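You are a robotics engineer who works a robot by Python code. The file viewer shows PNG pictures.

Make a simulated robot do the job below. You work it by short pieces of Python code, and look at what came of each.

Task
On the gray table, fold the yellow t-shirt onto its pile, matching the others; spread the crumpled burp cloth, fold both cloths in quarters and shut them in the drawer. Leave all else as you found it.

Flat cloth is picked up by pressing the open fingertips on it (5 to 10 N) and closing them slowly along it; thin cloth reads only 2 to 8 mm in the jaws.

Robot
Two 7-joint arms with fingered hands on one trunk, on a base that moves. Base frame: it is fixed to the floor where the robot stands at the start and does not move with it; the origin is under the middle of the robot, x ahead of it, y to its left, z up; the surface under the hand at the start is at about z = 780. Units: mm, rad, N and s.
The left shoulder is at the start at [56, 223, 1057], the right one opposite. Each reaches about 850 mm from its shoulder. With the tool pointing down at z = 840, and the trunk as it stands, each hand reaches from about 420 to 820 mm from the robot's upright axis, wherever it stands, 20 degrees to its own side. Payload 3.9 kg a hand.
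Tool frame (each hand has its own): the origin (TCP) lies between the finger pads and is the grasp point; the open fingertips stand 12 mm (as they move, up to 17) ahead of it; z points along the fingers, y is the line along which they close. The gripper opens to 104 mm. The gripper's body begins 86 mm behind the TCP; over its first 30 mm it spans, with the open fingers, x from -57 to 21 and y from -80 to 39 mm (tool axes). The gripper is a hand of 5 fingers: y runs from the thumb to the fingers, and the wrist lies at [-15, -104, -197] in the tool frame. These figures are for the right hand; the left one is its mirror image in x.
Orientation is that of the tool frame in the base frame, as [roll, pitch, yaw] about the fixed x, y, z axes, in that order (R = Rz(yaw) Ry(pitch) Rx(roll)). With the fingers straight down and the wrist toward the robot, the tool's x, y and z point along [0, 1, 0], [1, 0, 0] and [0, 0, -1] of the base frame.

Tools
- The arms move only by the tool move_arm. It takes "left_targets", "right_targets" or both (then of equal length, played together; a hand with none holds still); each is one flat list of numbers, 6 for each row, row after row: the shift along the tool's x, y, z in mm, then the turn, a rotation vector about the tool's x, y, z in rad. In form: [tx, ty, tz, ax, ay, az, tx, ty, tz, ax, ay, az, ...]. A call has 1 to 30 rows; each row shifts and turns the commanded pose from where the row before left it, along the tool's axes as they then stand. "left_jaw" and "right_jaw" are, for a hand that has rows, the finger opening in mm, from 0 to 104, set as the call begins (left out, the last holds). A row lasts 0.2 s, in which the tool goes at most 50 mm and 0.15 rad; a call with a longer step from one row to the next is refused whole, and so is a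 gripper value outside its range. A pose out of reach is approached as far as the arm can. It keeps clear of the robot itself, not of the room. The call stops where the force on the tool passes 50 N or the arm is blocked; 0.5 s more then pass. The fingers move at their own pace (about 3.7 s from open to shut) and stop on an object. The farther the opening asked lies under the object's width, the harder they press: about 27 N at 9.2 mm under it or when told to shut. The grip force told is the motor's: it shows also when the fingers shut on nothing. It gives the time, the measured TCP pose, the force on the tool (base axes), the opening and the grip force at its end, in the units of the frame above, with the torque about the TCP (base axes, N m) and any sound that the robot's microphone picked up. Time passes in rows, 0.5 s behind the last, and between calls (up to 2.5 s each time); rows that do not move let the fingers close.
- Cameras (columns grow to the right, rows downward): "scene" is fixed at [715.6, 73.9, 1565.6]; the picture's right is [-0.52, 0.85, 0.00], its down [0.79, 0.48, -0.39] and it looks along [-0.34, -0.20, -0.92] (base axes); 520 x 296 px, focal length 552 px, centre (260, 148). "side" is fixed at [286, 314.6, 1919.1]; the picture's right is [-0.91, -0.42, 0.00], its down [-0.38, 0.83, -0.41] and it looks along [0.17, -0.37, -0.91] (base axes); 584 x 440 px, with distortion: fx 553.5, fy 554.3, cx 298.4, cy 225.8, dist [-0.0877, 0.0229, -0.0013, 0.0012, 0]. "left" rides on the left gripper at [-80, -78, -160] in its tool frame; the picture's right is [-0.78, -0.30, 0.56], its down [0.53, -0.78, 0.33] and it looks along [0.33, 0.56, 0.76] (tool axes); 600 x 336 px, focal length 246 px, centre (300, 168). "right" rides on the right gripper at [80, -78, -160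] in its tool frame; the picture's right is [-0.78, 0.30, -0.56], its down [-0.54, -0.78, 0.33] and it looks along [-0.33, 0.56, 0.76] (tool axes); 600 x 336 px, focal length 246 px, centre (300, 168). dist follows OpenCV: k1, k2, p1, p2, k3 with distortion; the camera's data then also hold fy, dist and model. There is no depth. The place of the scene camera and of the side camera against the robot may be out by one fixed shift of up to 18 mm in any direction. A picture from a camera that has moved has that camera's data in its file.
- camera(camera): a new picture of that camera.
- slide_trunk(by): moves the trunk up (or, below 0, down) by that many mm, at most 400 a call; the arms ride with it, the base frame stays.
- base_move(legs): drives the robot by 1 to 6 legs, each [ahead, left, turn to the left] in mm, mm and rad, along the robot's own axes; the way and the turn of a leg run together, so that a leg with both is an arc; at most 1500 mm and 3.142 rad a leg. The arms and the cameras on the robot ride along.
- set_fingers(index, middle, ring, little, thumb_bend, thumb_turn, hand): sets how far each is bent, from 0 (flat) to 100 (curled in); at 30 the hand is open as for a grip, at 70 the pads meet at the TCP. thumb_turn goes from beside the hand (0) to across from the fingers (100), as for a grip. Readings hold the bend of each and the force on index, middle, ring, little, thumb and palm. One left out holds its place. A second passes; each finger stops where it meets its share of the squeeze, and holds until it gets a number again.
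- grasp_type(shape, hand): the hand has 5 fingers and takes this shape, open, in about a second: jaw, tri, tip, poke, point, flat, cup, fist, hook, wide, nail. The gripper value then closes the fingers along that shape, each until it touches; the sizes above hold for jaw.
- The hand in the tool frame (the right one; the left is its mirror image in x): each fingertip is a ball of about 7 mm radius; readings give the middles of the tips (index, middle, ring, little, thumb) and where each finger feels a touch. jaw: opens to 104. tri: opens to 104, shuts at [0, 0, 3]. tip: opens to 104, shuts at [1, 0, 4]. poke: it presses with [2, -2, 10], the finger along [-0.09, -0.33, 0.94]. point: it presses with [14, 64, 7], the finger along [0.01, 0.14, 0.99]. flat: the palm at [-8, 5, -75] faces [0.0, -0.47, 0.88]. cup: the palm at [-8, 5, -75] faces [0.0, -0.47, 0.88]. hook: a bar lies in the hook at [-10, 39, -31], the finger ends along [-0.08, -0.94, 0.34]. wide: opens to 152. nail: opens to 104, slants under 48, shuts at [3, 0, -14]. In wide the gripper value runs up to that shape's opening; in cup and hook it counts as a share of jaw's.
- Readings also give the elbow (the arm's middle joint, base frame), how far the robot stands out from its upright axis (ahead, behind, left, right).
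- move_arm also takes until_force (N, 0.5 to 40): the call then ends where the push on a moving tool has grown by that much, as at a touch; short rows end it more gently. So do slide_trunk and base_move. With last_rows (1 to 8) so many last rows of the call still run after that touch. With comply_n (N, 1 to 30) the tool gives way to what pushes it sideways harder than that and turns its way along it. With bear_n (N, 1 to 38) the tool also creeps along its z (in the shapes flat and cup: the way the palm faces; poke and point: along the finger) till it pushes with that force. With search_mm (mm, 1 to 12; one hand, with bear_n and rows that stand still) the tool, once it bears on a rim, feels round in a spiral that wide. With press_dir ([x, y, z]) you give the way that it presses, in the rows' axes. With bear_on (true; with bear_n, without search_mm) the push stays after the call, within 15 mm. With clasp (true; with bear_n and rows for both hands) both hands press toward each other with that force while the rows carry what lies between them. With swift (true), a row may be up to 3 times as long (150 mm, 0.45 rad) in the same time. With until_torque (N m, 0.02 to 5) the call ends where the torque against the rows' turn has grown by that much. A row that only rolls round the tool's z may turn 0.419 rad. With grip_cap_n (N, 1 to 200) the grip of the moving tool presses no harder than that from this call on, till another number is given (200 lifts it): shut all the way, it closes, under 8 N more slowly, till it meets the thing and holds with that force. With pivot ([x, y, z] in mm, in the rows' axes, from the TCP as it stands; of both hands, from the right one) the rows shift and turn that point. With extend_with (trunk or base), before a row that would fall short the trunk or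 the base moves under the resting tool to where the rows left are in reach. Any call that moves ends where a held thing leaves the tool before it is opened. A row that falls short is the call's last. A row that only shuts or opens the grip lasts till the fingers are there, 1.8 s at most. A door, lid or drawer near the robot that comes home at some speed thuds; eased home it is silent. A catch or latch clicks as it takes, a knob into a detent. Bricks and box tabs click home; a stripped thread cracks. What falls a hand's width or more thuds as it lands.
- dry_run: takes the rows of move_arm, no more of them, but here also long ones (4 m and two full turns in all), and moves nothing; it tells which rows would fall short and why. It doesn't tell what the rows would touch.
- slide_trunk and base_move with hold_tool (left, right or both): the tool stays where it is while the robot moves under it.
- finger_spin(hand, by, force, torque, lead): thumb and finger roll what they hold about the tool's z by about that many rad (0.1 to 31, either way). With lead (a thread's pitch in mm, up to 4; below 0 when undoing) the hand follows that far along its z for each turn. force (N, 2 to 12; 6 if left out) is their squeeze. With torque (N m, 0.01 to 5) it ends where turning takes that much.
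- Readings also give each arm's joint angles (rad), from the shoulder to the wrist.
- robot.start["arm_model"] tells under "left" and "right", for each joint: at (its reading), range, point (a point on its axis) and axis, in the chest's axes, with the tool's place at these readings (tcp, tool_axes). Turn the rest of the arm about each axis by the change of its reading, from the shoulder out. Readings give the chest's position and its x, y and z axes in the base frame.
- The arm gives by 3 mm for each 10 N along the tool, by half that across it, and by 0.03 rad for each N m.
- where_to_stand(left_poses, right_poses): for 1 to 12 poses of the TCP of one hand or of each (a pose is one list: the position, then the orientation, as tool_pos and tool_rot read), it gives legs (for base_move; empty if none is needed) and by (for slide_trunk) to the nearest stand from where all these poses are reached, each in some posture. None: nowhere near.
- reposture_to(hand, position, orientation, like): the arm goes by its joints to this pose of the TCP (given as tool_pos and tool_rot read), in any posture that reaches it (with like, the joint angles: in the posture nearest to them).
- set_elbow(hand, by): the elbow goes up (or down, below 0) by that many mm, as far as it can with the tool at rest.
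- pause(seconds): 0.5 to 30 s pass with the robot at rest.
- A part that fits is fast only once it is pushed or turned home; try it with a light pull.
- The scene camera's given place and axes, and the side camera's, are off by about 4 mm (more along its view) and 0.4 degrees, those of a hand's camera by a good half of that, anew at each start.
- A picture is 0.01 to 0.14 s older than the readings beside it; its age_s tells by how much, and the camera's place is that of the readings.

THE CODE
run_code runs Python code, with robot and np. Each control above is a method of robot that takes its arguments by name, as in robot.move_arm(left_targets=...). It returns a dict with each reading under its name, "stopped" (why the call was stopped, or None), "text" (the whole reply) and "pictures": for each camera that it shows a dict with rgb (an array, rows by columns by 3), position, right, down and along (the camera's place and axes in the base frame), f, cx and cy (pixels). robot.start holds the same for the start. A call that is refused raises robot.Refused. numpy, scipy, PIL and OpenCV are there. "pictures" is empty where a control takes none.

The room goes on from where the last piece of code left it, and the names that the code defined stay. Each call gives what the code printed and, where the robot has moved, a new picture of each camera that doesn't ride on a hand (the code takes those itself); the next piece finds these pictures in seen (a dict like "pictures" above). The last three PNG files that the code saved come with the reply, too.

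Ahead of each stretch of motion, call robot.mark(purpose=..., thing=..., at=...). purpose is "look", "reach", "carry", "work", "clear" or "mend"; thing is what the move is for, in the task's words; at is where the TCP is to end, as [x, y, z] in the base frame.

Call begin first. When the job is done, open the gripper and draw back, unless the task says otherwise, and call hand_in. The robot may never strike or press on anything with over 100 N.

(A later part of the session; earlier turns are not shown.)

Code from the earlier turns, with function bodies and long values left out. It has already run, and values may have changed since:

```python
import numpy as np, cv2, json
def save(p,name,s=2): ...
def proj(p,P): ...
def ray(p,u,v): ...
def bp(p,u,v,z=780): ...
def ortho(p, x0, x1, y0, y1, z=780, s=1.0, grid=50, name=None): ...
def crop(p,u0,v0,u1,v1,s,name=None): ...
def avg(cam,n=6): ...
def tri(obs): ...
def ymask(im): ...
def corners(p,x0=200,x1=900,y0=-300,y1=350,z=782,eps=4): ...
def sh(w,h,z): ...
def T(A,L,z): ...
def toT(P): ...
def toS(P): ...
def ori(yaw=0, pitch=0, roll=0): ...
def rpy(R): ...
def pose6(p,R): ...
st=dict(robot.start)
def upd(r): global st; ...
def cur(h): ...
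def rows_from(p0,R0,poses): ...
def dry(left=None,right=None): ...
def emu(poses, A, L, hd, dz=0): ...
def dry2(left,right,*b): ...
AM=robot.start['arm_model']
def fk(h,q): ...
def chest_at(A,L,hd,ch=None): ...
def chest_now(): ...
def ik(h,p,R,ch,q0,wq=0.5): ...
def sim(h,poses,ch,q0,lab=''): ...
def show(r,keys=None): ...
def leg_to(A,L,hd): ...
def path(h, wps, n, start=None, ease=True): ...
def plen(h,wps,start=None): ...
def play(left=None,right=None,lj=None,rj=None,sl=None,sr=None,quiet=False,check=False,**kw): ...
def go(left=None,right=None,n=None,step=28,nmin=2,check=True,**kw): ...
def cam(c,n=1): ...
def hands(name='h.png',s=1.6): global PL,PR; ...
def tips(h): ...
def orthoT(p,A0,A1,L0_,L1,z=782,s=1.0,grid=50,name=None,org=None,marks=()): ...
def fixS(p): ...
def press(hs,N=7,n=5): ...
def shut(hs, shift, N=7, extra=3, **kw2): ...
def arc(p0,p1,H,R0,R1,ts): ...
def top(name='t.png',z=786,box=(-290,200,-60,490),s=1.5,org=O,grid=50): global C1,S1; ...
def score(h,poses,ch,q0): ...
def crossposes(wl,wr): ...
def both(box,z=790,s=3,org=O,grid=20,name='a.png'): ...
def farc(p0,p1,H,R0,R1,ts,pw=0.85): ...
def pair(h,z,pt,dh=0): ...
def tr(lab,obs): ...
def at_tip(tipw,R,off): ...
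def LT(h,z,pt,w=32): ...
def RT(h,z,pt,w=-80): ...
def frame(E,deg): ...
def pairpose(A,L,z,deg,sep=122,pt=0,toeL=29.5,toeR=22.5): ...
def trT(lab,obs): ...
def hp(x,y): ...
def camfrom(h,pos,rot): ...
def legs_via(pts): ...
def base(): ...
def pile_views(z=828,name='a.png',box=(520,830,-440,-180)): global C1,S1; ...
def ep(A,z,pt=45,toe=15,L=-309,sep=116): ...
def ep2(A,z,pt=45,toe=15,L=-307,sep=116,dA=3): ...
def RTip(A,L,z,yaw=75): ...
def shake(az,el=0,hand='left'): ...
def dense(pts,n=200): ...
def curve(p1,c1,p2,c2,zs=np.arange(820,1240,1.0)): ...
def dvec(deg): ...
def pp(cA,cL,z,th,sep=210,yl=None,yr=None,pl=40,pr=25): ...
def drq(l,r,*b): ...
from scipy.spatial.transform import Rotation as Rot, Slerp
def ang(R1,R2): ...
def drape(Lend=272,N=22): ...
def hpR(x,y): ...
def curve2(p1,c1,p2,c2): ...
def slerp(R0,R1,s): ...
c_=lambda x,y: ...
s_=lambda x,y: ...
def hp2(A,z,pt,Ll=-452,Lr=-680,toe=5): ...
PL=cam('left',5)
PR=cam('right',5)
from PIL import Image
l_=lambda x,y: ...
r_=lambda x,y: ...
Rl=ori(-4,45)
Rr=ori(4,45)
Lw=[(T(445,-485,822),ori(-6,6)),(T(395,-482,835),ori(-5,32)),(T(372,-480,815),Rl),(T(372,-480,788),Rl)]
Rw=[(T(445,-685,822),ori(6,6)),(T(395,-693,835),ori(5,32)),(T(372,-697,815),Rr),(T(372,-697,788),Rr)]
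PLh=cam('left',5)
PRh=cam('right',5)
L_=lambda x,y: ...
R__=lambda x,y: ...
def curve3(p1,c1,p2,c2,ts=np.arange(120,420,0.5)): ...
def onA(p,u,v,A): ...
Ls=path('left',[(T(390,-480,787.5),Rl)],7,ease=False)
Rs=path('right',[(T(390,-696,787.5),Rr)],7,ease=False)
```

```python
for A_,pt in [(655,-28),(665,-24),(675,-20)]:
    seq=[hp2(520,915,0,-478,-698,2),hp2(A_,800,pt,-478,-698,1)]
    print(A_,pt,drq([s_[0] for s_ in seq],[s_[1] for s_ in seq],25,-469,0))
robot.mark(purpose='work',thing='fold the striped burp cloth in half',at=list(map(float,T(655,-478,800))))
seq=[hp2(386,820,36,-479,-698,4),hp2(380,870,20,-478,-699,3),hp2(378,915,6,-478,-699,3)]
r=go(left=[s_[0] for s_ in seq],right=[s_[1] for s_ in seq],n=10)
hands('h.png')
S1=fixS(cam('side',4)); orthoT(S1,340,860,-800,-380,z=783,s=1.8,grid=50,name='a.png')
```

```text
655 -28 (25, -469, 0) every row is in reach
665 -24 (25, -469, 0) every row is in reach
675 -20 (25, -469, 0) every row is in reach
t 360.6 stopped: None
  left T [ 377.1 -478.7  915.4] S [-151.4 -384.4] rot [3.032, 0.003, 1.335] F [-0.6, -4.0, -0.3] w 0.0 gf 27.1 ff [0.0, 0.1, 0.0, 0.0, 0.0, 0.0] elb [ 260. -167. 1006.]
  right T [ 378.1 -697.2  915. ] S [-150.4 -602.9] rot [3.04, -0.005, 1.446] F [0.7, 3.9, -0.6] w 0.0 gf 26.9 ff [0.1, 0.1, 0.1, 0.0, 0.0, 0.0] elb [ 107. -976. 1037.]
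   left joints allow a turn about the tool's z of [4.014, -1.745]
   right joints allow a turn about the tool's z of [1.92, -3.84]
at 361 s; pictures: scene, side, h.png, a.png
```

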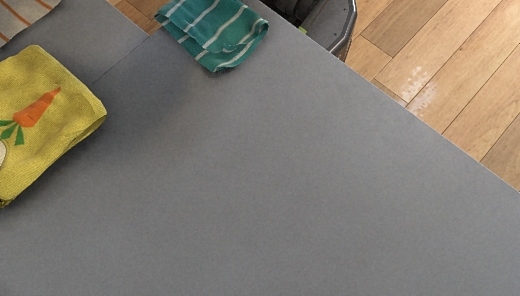

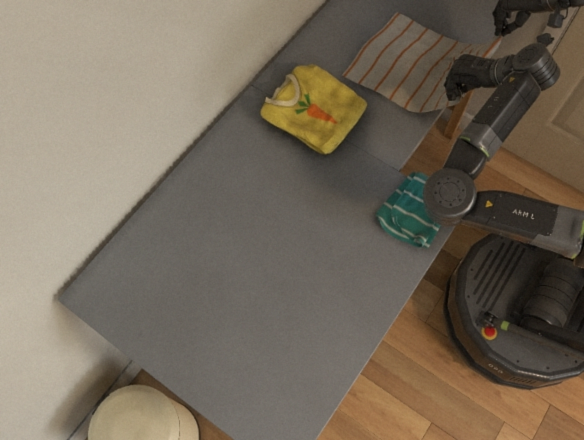

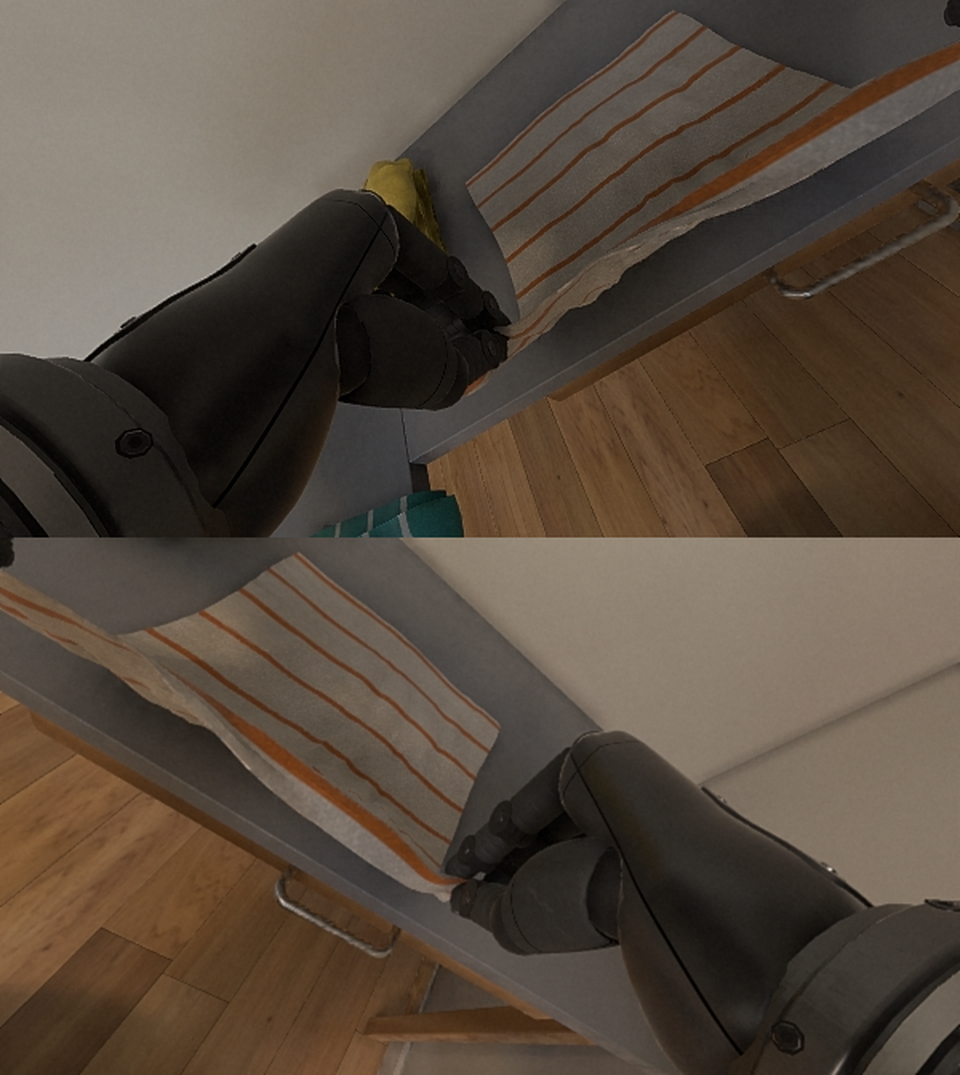

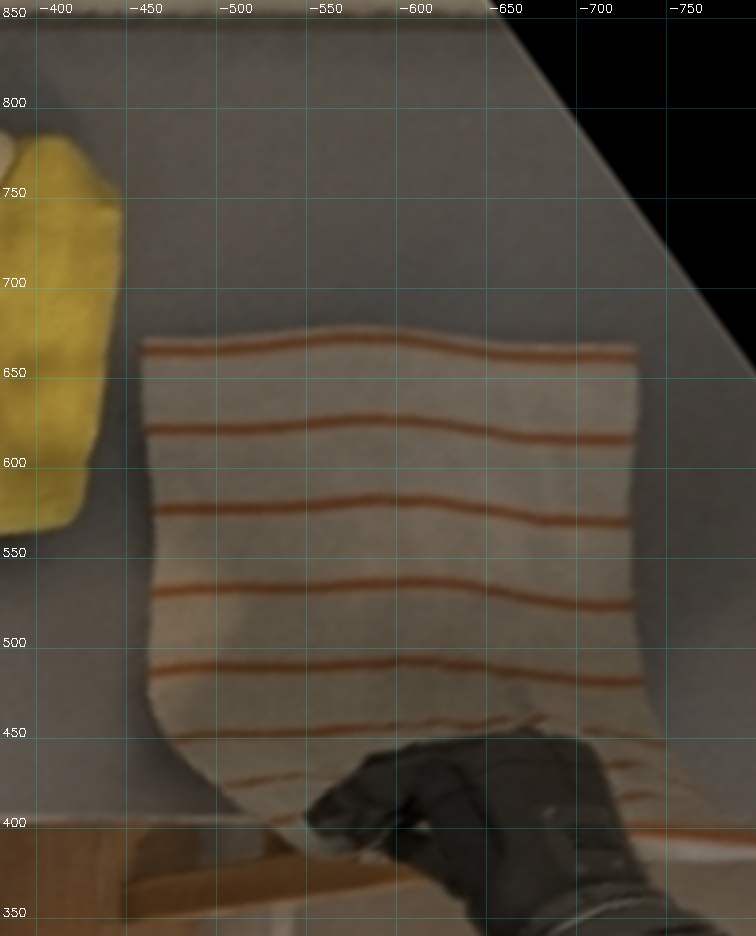

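```python
seq=[hp2(392,916,2,-485,-700,2)]
r=go(left=[s_[0] for s_ in seq],right=[s_[1] for s_ in seq],n=2,quiet=True)
lg=legs_via([(25,-472,0)]); print(lg)
r=robot.base_move(legs=lg); upd(r); show(r); print(base(), st['stands out'])
hands('h.png')
a1_=np.array(orthoT(PL,440,740,-780,-400,z=782,s=2,grid=50)); a2_=np.array(orthoT(PR,440,740,-780,-400,z=782,s=2,grid=50))
Image.fromarray(np.hstack([a1_,a2_])).save('c.png')
```

```text
[[133.67719607489798, -3.1613926584840457, -0.0002595714594046117]]
t 363.4 stopped: None
  left T [ 528.8 -487.4  914.3] S [   0.2 -393.1] rot [3.107, 0.0, 1.358] F [-0.3, -1.9, -0.7] w 0.0 gf 27.0 ff [0.0, 0.0, 0.0, 0.1, 0.0, 0.0] elb [ 398. -183. 1008.]
  right T [ 528.  -704.1  914.7] S [  -0.5 -609.8] rot [3.107, 0.004, 1.419] F [0.4, 2.6, -0.6] w 0.0 gf 27.1 ff [0.0, 0.0, 0.0, 0.0, 0.0, 0.1] elb [ 258. -969. 1038.]
[  21.9 -470.9    0.1] [550.0, 420.0, 350.0, 570.0]
at 364 s; pictures: scene, side, h.png, c.png
```

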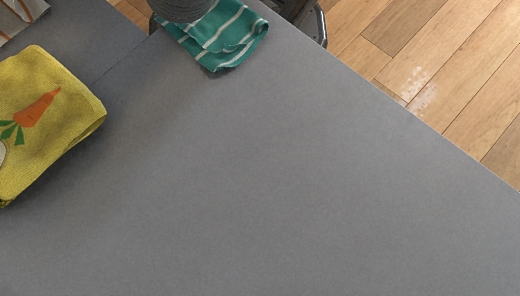

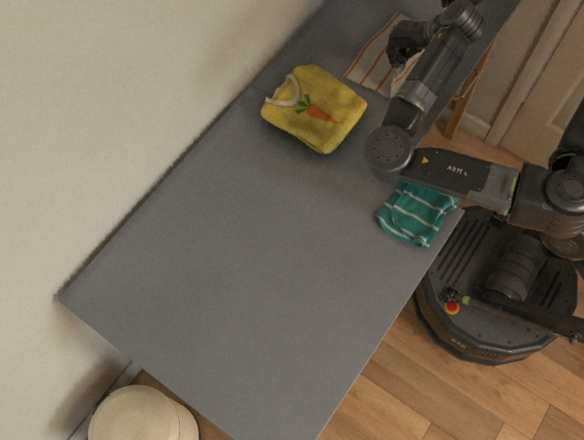

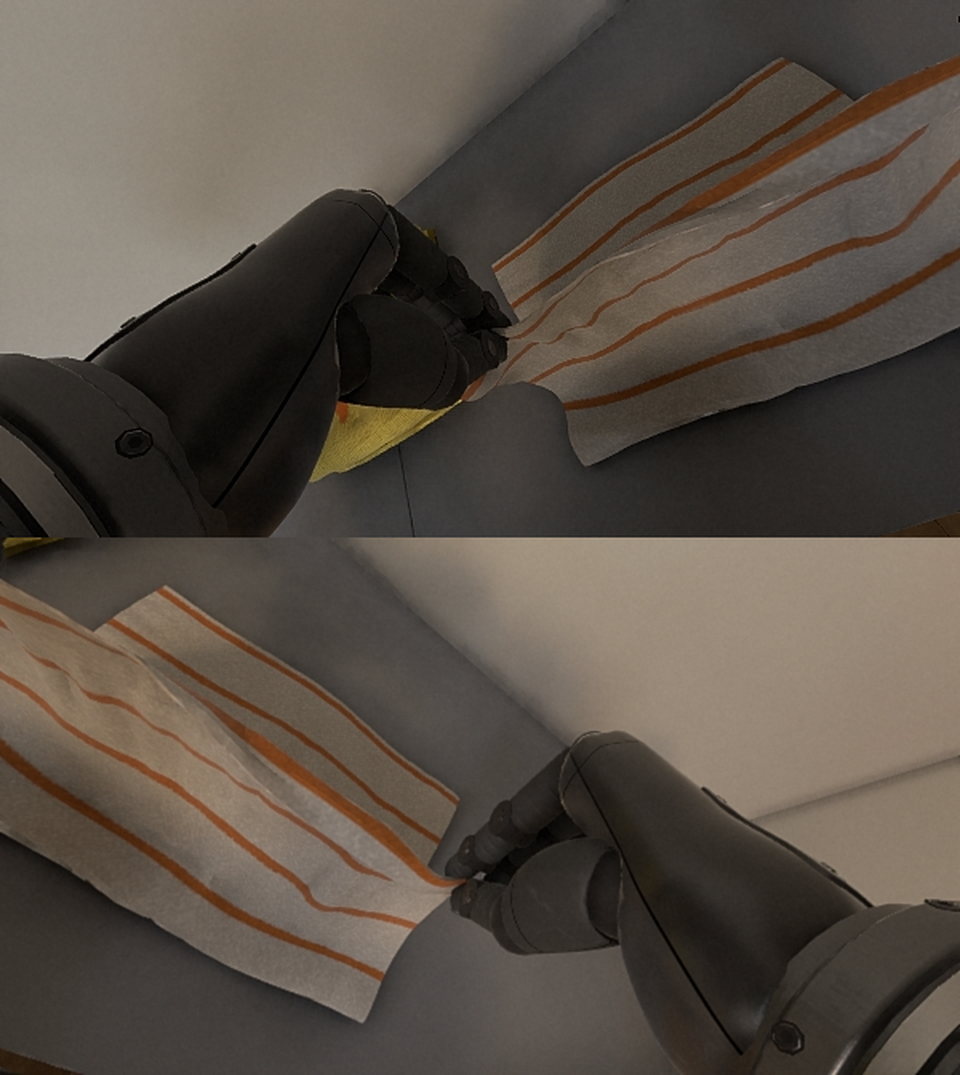

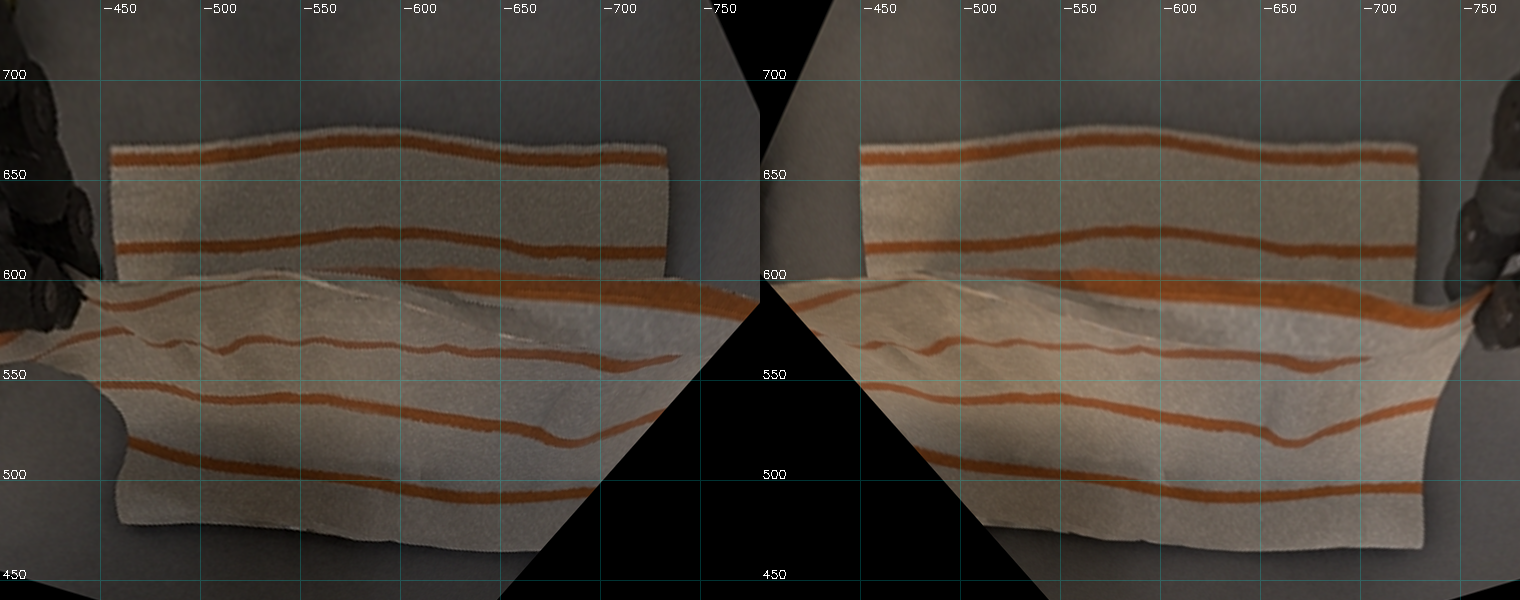

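```python
seq=[hp2(580,885,-14,-490,-705,1),hp2(622,840,-25,-492,-707,0),hp2(645,803,-31,-492,-707,0)]
r=go(left=[s_[0] for s_ in seq],right=[s_[1] for s_ in seq],n=11)
hands('h.png')
a1_=np.array(orthoT(PL,440,740,-780,-400,z=785,s=2,grid=50)); a2_=np.array(orthoT(PR,440,740,-780,-400,z=785,s=2,grid=50))
Image.fromarray(np.hstack([a1_,a2_])).save('c.png')
```

```text
t 367.5 stopped: None
  left T [ 644.2 -492.1  803.2] S [ 115.6 -397.8] rot [-2.608, -0.001, 1.385] F [0.3, -1.2, -0.1] w 0.0 gf 27.2 ff [0.1, 0.1, 0.0, 0.0, 0.0, 0.1] elb [ 401. -305. 1023.]
  right T [ 644.3 -706.9  804. ] S [ 115.8 -612.7] rot [-2.601, -0.001, 1.388] F [0.2, 1.5, -0.4] w 0.0 gf 27.2 ff [0.0, 0.1, 0.1, 0.0, 0.0, 0.0] elb [ 373. -836. 1013.]
   left joints allow a turn about the tool's z of [0.698, -0.175]
   right joints allow a turn about the tool's z of [1.222, -0.873]
at 368 s; pictures: scene, side, h.png, c.png
```

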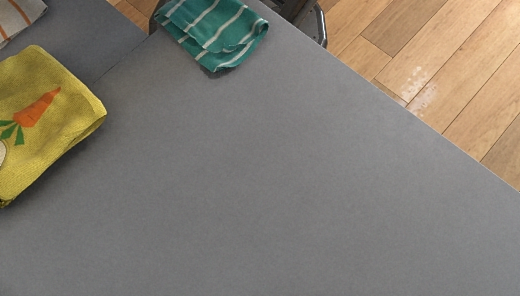

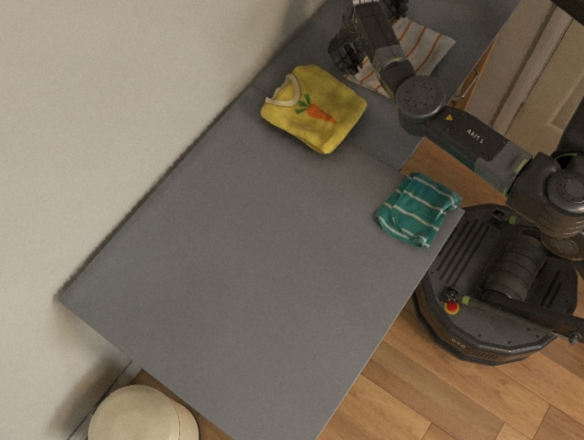

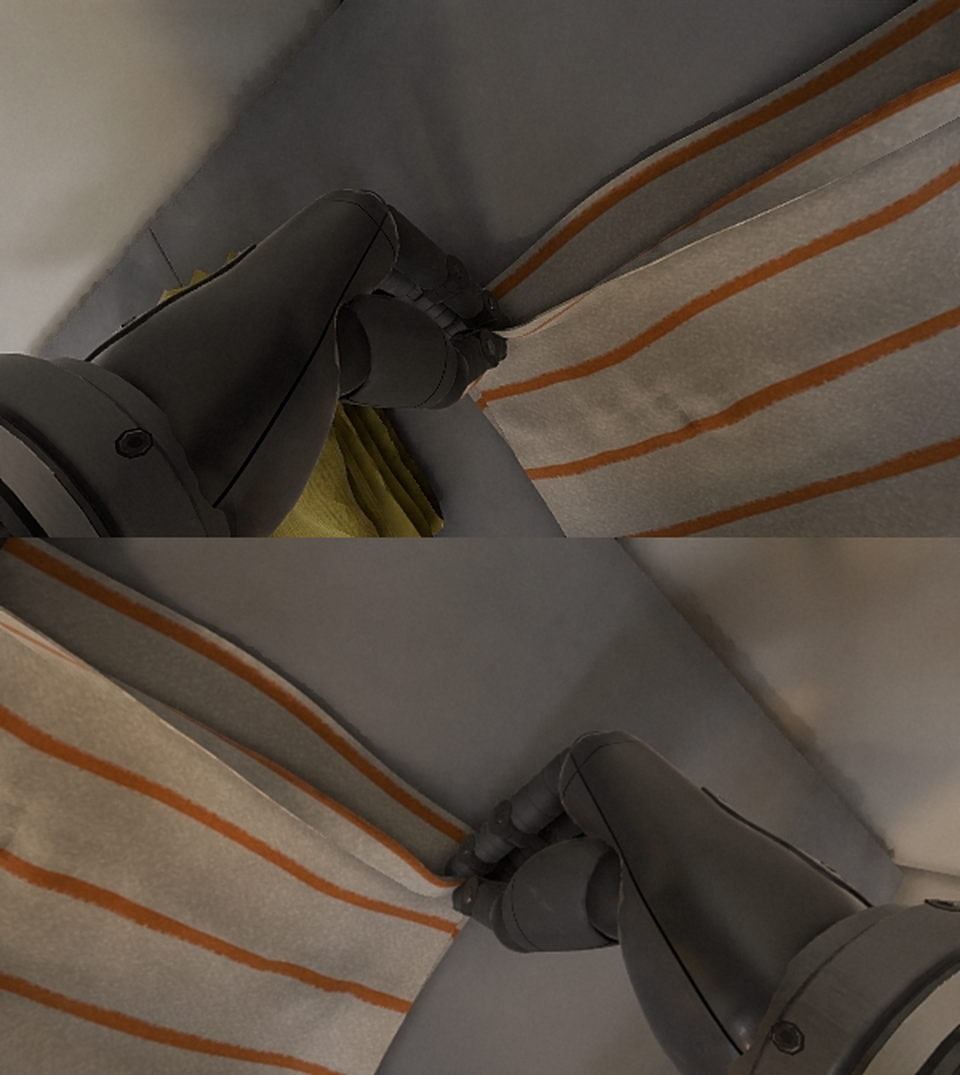

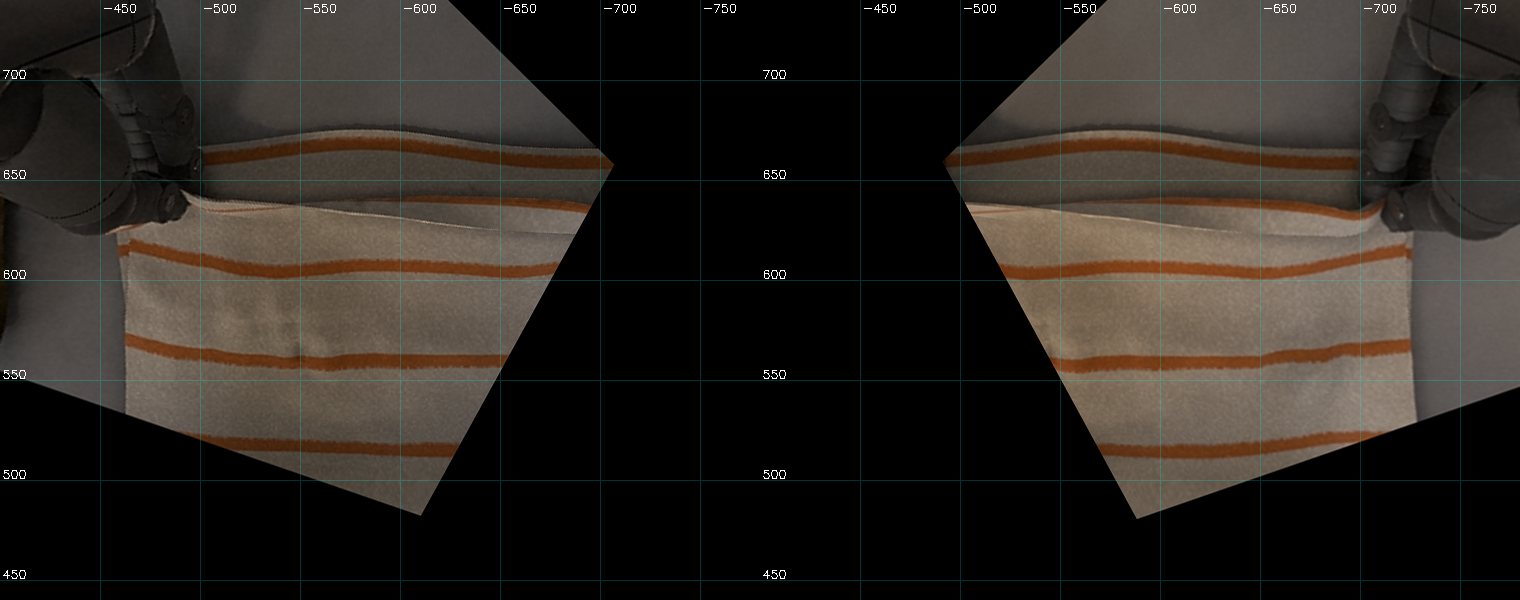

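```python
al=toT(cur('left')[0]); ar=toT(cur('right')[0]); 
ds=[(1,0,0),(3,0,1),(8,0,0),(15,0,-1),(23,0,-2),(31,0,-2),(37,0,1),(39,-2,14),(36,-6,34),(28,-10,52)]
pts=[-31,-30,-28,-25,-21,-17,-14,-11,-8,-5]
robot.mark(purpose='clear',thing='striped burp cloth',at=list(map(float,T(*(al+ds[-1])))))
Ls=[(T(*(al+np.array(d_))),ori(0,p_)) for d_,p_ in zip(ds,pts)]
Rs=[(T(*(ar+d_)),ori(0,p_)) for d_,p_ in zip(ds,pts)]
r=play(left=Ls,right=Rs,lj=16,rj=16,check=True)
hands('h.png')
a1_=np.array(orthoT(PL,440,740,-780,-400,z=785,s=2,grid=50)); a2_=np.array(orthoT(PR,440,740,-780,-400,z=785,s=2,grid=50))
Image.fromarray(np.hstack([a1_,a2_])).save('c.png')
```

```text
t 370.8 stopped: None
  left T [ 672.6 -502.1  856.3] S [ 144.  -407.9] rot [-3.051, 0.003, 1.39] F [0.2, -0.1, -0.1] w 16.4 gf 0.1 ff [0.0, 0.0, 0.0, 0.0, 0.0, 0.0] elb [ 407. -239. 1048.]
  right T [ 672.1 -716.9  855.5] S [ 143.6 -622.7] rot [-3.053, 0.0, 1.386] F [-0.2, 0.0, -0.4] w 17.2 gf 0.0 ff [0.0, 0.1, 0.0, 0.0, 0.1, 0.1] elb [ 334. -899. 1020.]
   left joints allow a turn about the tool's z of [1.396, -0.873]
   right joints allow a turn about the tool's z of [1.745, -1.396]
at 371 s; pictures: scene, side, h.png, c.png
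```

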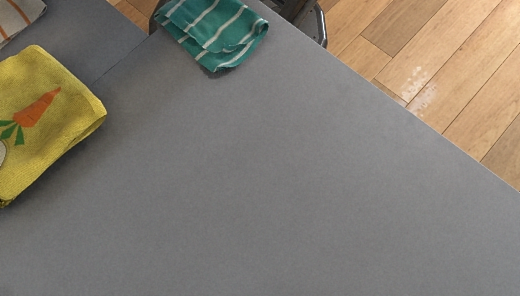

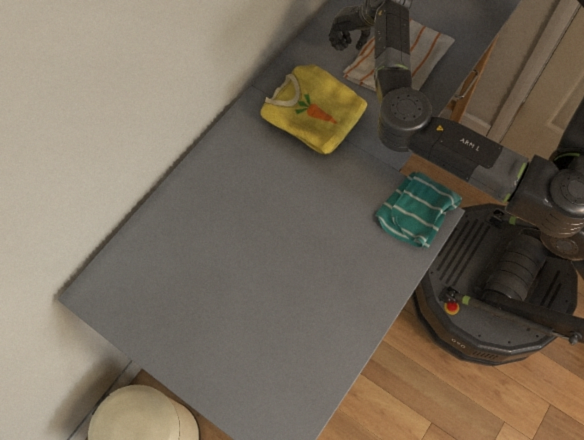

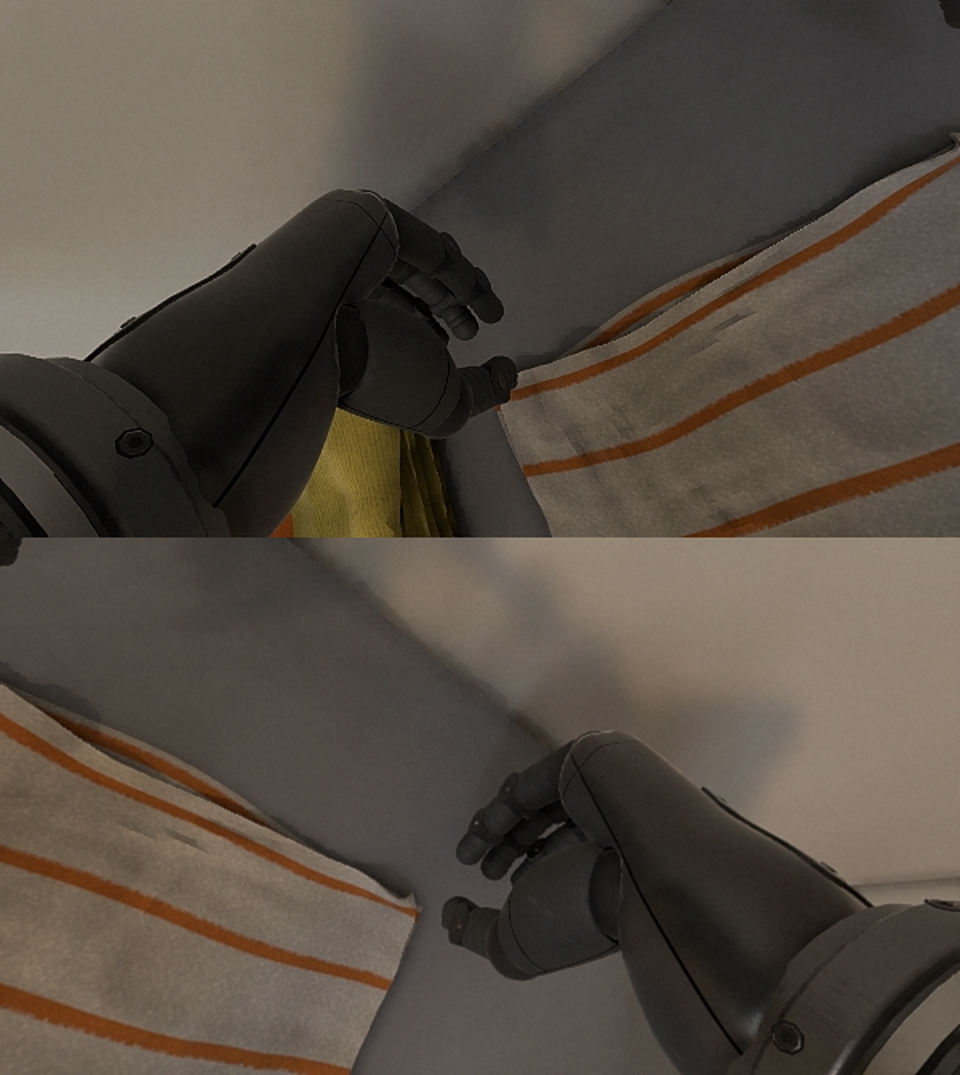

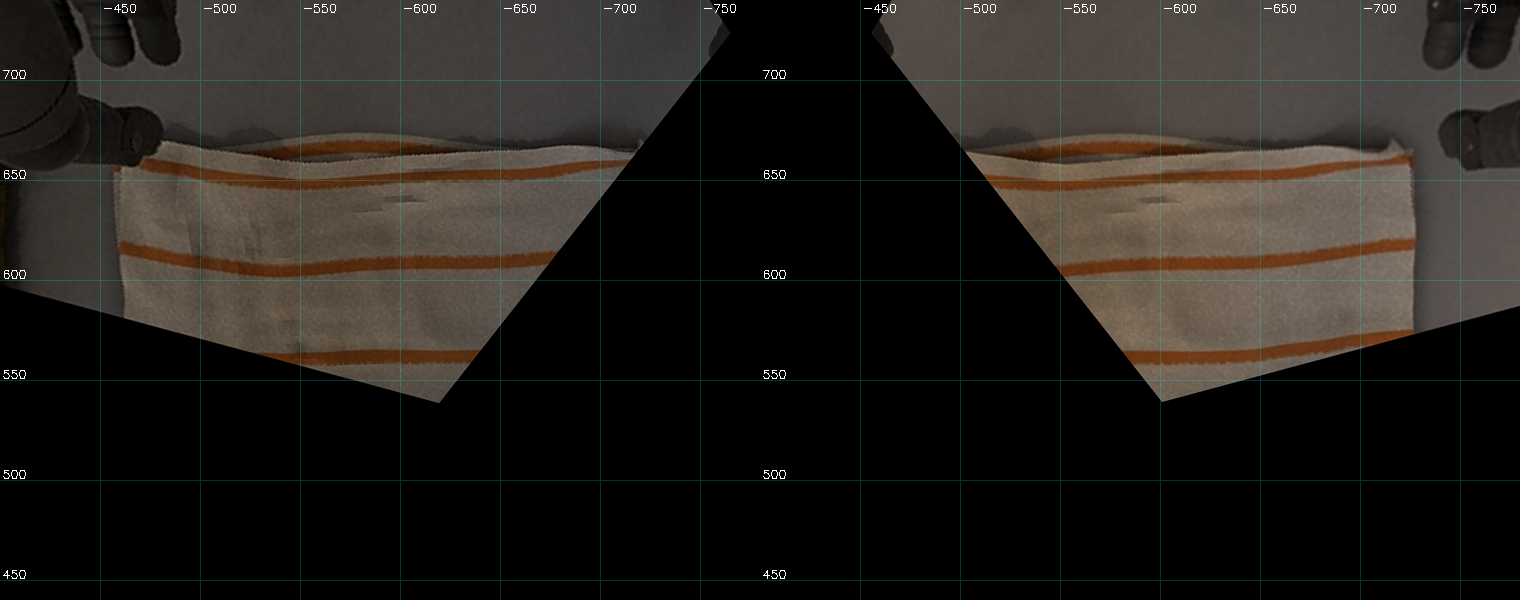

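```python
def oriy(pt,th,yaw=0): return ori(yaw,pt)@Rot.from_euler('y',th,degrees=True).as_matrix()
def hp3(A,z,pt,Ll=-550,Lr=-685,th=15): return (T(A,Ll,z),oriy(pt,-th)),(T(A,Lr,z),oriy(pt,th))
Rp=(T(660,-790,915),ori(0,0))
rot=[(T(573,-592,840),ori(0,0)),(T(573,-592,795),ori(0,0)),(T(575,-608,795),ori(-30,0)),(T(568,-615,795),ori(-58,0)),(T(510,-615,795),ori(-90,0))]
print(drq(rot,[Rp]*5))
for b in [(-70,-471,0),(-90,-471,0),(-50,-471,0)]:
  for th in (12,16):
    seq=[hp3(420,860,20,th=th),hp3(372,800,45,th=th),hp3(388,775,45,th=th),hp3(410,775,45,th=th),hp3(375,870,10,th=th),hp3(480,875,-12,th=th),hp3(568,805,-30,th=th),hp3(605,805,-14,th=th)]
    print(th,drq([s_[0] for s_ in seq],[s_[1] for s_ in seq],*b))
o_=sim('right',[Rp],chest_now(),np.array(st['right_joint angles']),'R')
```

```text
() every row is in reach
12 (-70, -471, 0) left hand would fall short: row 7 (row 7: the arm is stretched; short by 3.0 mm and 0.017 rad; another posture of the arm reaches the last pose; with extend_with the robot looks for a place from which the rows are i
16 (-70, -471, 0) every row is in reach
12 (-90, -471, 0) left hand would fall short: row 7, 8 (row 7: the arm is stretched; short by 17.0 mm and 0.052 rad; another posture of the arm reaches the last pose; with extend_with the robot looks for a place from which the rows a
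16 (-90, -471, 0) left hand would fall short: row 7, 8 (row 7: the arm is stretched; short by 11.0 mm and 0.035 rad; another posture of the arm reaches the last pose; with extend_with the robot looks for a place from which the rows a
12 (-50, -471, 0) right hand would fall short: row 5 (row 5: joint 4 at its end (1 is at the shoulder); short by 46.0 mm and 0.279 rad; another posture of the arm reaches the last pose; with extend_with the robot looks for a place fr
16 (-50, -471, 0) every row is in reach
R r [ 660. -790.  915.] q [ 1.6  0.9 -1.2  1.5  1.1 -1.3  0.6] err 0 0.00 elb [ 296. -943. 1038.] wr [ 556. -805. 1112.]
at 371 s; pictures: scene, side
```

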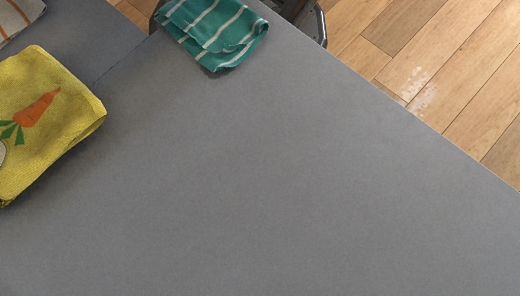

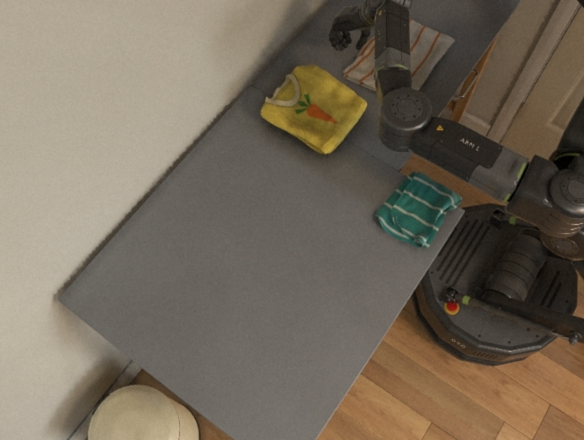

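```python
robot.mark(purpose='reach',thing='half-folded striped burp cloth',at=list(map(float,T(573,-592,797))))
r=go(left=[(T(610,-560,862),ori(0,0)),(T(574,-591,835),ori(0,0)),(T(573,-592,798),ori(0,0))],right=[Rp],n=13,lj=90,quiet=True)
robot.mark(purpose='work',thing='turn the half-folded striped burp cloth',at=list(map(float,T(510,-615,795))))
press(['left'],N=4,n=3)
p_,R_=cur('left'); z_=p_[2]
Ls=path('left',[(T(575,-608,z_),ori(-30,0)),(T(568,-615,z_),ori(-58,0)),(T(510,-615,z_),ori(-90,0))],20)
r=play(left=Ls,bear_n=4,check=True)
hands('h.png')
S1=fixS(cam('side',4)); orthoT(S1,340,760,-800,-380,z=784,s=1.8,grid=50,name='a.png')
```

```text
t 375.6 stopped: None
  left T [ 573.3 -591.6  793.3] S [  44.8 -497.4] rot [3.142, 0.002, 1.391] F [0.5, 0.2, 2.8] w 91.3 gf 4.8 ff [0.0, 0.0, 0.1, 0.0, 0.0, 0.1] elb [ 403. -279. 1011.]
  right T [ 660. -790.  915.] S [ 131.5 -695.7] rot [-3.14, 0.003, 1.386] F [-0.2, 0.1, -0.4] w 17.2 gf 0.1 ff [0.0, 0.1, 0.1, 0.1, 0.0, 0.0] elb [ 295. -942. 1042.]
   left_mean force [0.15, 0.13, 0.86]
   right_mean force [-0.15, 0.18, -0.26]
   left joints allow a turn about the tool's z of [2.094, -0.873]
t 380.0 stopped: None
  left T [ 510.  -615.3  792.8] S [ -18.6 -521. ] rot [3.14, 0.0, -0.182] F [1.4, -0.7, 4.1] w 87.6 gf 0.9 ff [0.1, 0.0, 0.0, 0.1, 0.0, 0.1] elb [ 399. -232.  982.]
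  right T [ 660.  -789.9  915.1] S [ 131.5 -695.6] rot [-3.14, 0.003, 1.386] F [-0.3, 0.0, -0.4] w 17.2 gf 0.0 ff [0.0, 0.0, 0.0, 0.0, 0.0, 0.0] elb [ 295. -942. 1042.]
   left joints allow a turn about the tool's z of [1.047, -2.443]
at 380 s; pictures: scene, side, h.png, a.png
```

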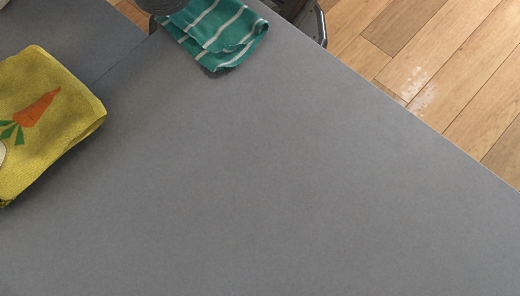

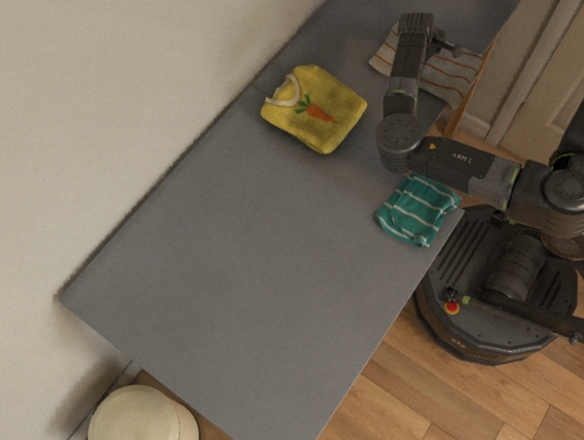

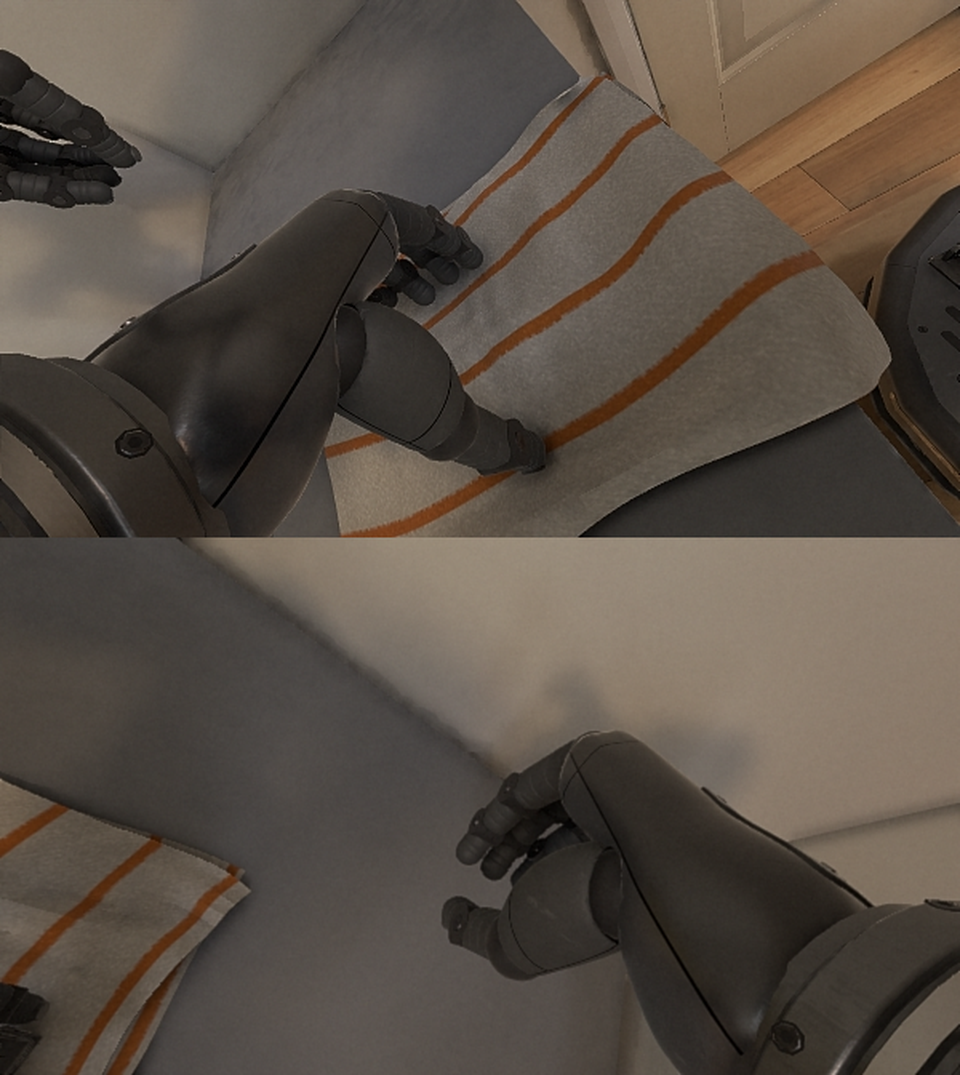

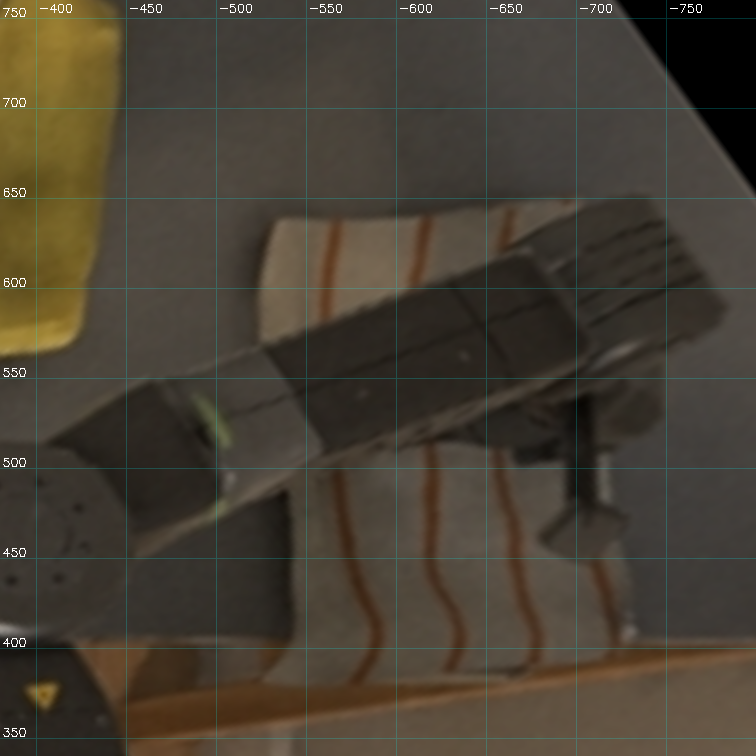

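```python
robot.mark(purpose='reach',thing='near end of the half-folded striped burp cloth',at=list(map(float,T(372,-556,788))))
r=go(left=[(T(510,-613,822),ori(-88,0)),(T(512,-585,852),oriy(8,-7,-48)),(T(510,-560,858),oriy(15,-14,-10))],right=[(T(590,-750,880),oriy(10,12))],lj=54,rj=54,quiet=True)
lg=legs_via([(-60,-471,0)]); r=robot.base_move(legs=lg); upd(r); print(base())
seq=[hp3(385,838,36,-556,-700,16),hp3(368,812,45,-556,-698,16),hp3(368,788,45,-556,-698,16)]
r=go(left=[s_[0] for s_ in seq],right=[s_[1] for s_ in seq])
hands('h.png')
print([toT(t) for t in tips('left')]); print([toT(t) for t in tips('right')])
```

```text
[ -59.9 -474.3   -0.3]
t 387.3 stopped: stopped in row 17 (left hand): the arm was blocked (forearm on something outside); the commanded pose is now the measured one
  left T [ 392.9 -558.1  841. ] S [-135.6 -463.9] rot [2.526, 0.156, 1.098] F [0.0, -0.1, -0.6] w 53.6 gf 0.1 ff [0.1, 0.1, 0.0, 0.0, 0.1, 0.0] elb [ 248. -182.  856.]
  right T [ 380.7 -700.2  833.1] S [-147.9 -605.9] rot [2.45, -0.22, 1.559] F [0.2, 0.2, 0.2] w 52.0 gf 0.2 ff [0.0, 0.0, 0.0, 0.0, 0.0, 0.0] elb [   38. -1016.  1007.]
   left joints allow a turn about the tool's z of [2.793, -1.047]
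   right joints allow a turn about the tool's z of [0.175, -0.698]
   the left forearm leant on something, up to 36 N 
   hardest press of base, trunk or arm so far 36 N
   stops so far 1
   stopped in row 17 (left hand) the arm was blocked (forearm on something outside); the commanded pose is now the measured one
[array([ 421.5, -569.8,  858.7]), array([ 425.6, -553.2,  854.9]), array([ 429. , -536.4,  856.8]), array([ 428.4, -519.4,  865.2]), array([ 366.5, -553.9,  818.7])]
[array([ 408.4, -694. ,  852.7]), array([ 412.1, -710.3,  848.4]), array([ 412. , -727.1,  848.1]), array([ 408.3, -744.5,  855.2]), array([ 354.9, -699.4,  808.8])]
at 387 s; hardest press of base, trunk or arm so far: 36 N; pictures: scene, side, h.png
```

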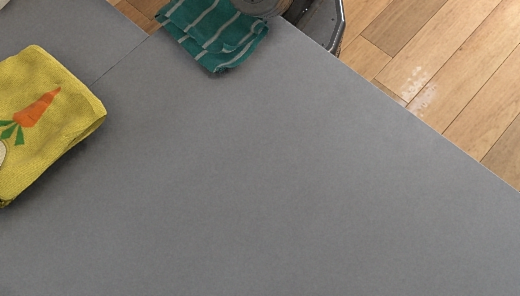

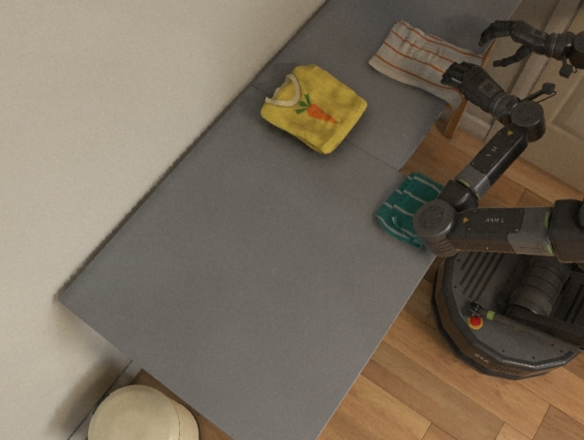

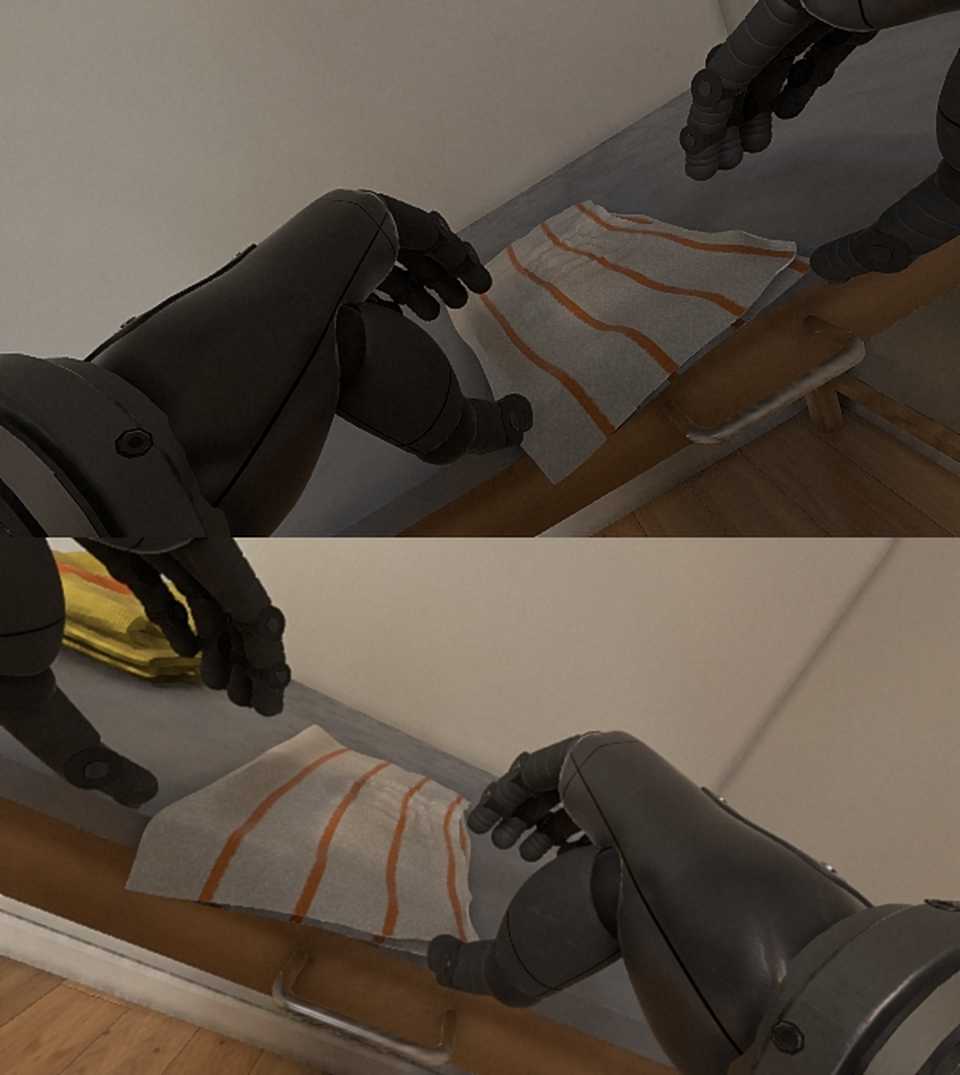

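```python
robot.mark(purpose='mend',thing='left forearm touching the table corner',at=list(map(float,cur('left')[0])))
r=robot.set_elbow(hand='left',by=110); upd(r); show(r)
print(st['left_joint angles'], st['right_joint angles'])
top('t.png',z=788,box=(200,480,-400,-90),s=2.5,org=np.zeros(3))
for h_ in ('left','right'): print([ (round(j['range'][0],2),round(j['range'][1],2)) for j in (AM[h_]['joints'] if isinstance(AM[h_],dict) and 'joints' in AM[h_] else [])])
print(AM['left'].keys() if isinstance(AM['left'],dict) else type(AM['left']))
```

```text
t 388.5 stopped: None
  left T [ 393.6 -558.   841. ] S [-134.9 -463.8] rot [2.524, 0.157, 1.097] F [-0.1, 0.0, -0.7] w 53.6 gf 0.0 ff [0.0, 0.0, 0.1, 0.1, 0.0, 0.0] elb [ 306. -183.  965.]
  right T [ 381.1 -700.1  832.7] S [-147.5 -605.8] rot [2.452, -0.22, 1.559] F [0.3, 0.8, 0.1] w 52.0 gf 0.1 ff [0.0, 0.0, 0.0, 0.1, 0.0, 0.0] elb [   39. -1016.  1007.]
   hardest press of base, trunk or arm so far 36 N
   stops so far 1
[1.461, 0.26, -1.768, 2.173, -0.065, -1.59, 1.81] [0.799, 1.431, -1.269, 2.475, -0.513, -0.853, 1.963]
[]
[]
dict_keys(['at', 'range', 'point', 'axis', 'slides', 'tcp', 'tool_axes'])
at 388 s; hardest press of base, trunk or arm so far: 36 N; pictures: scene, side, t.png
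```

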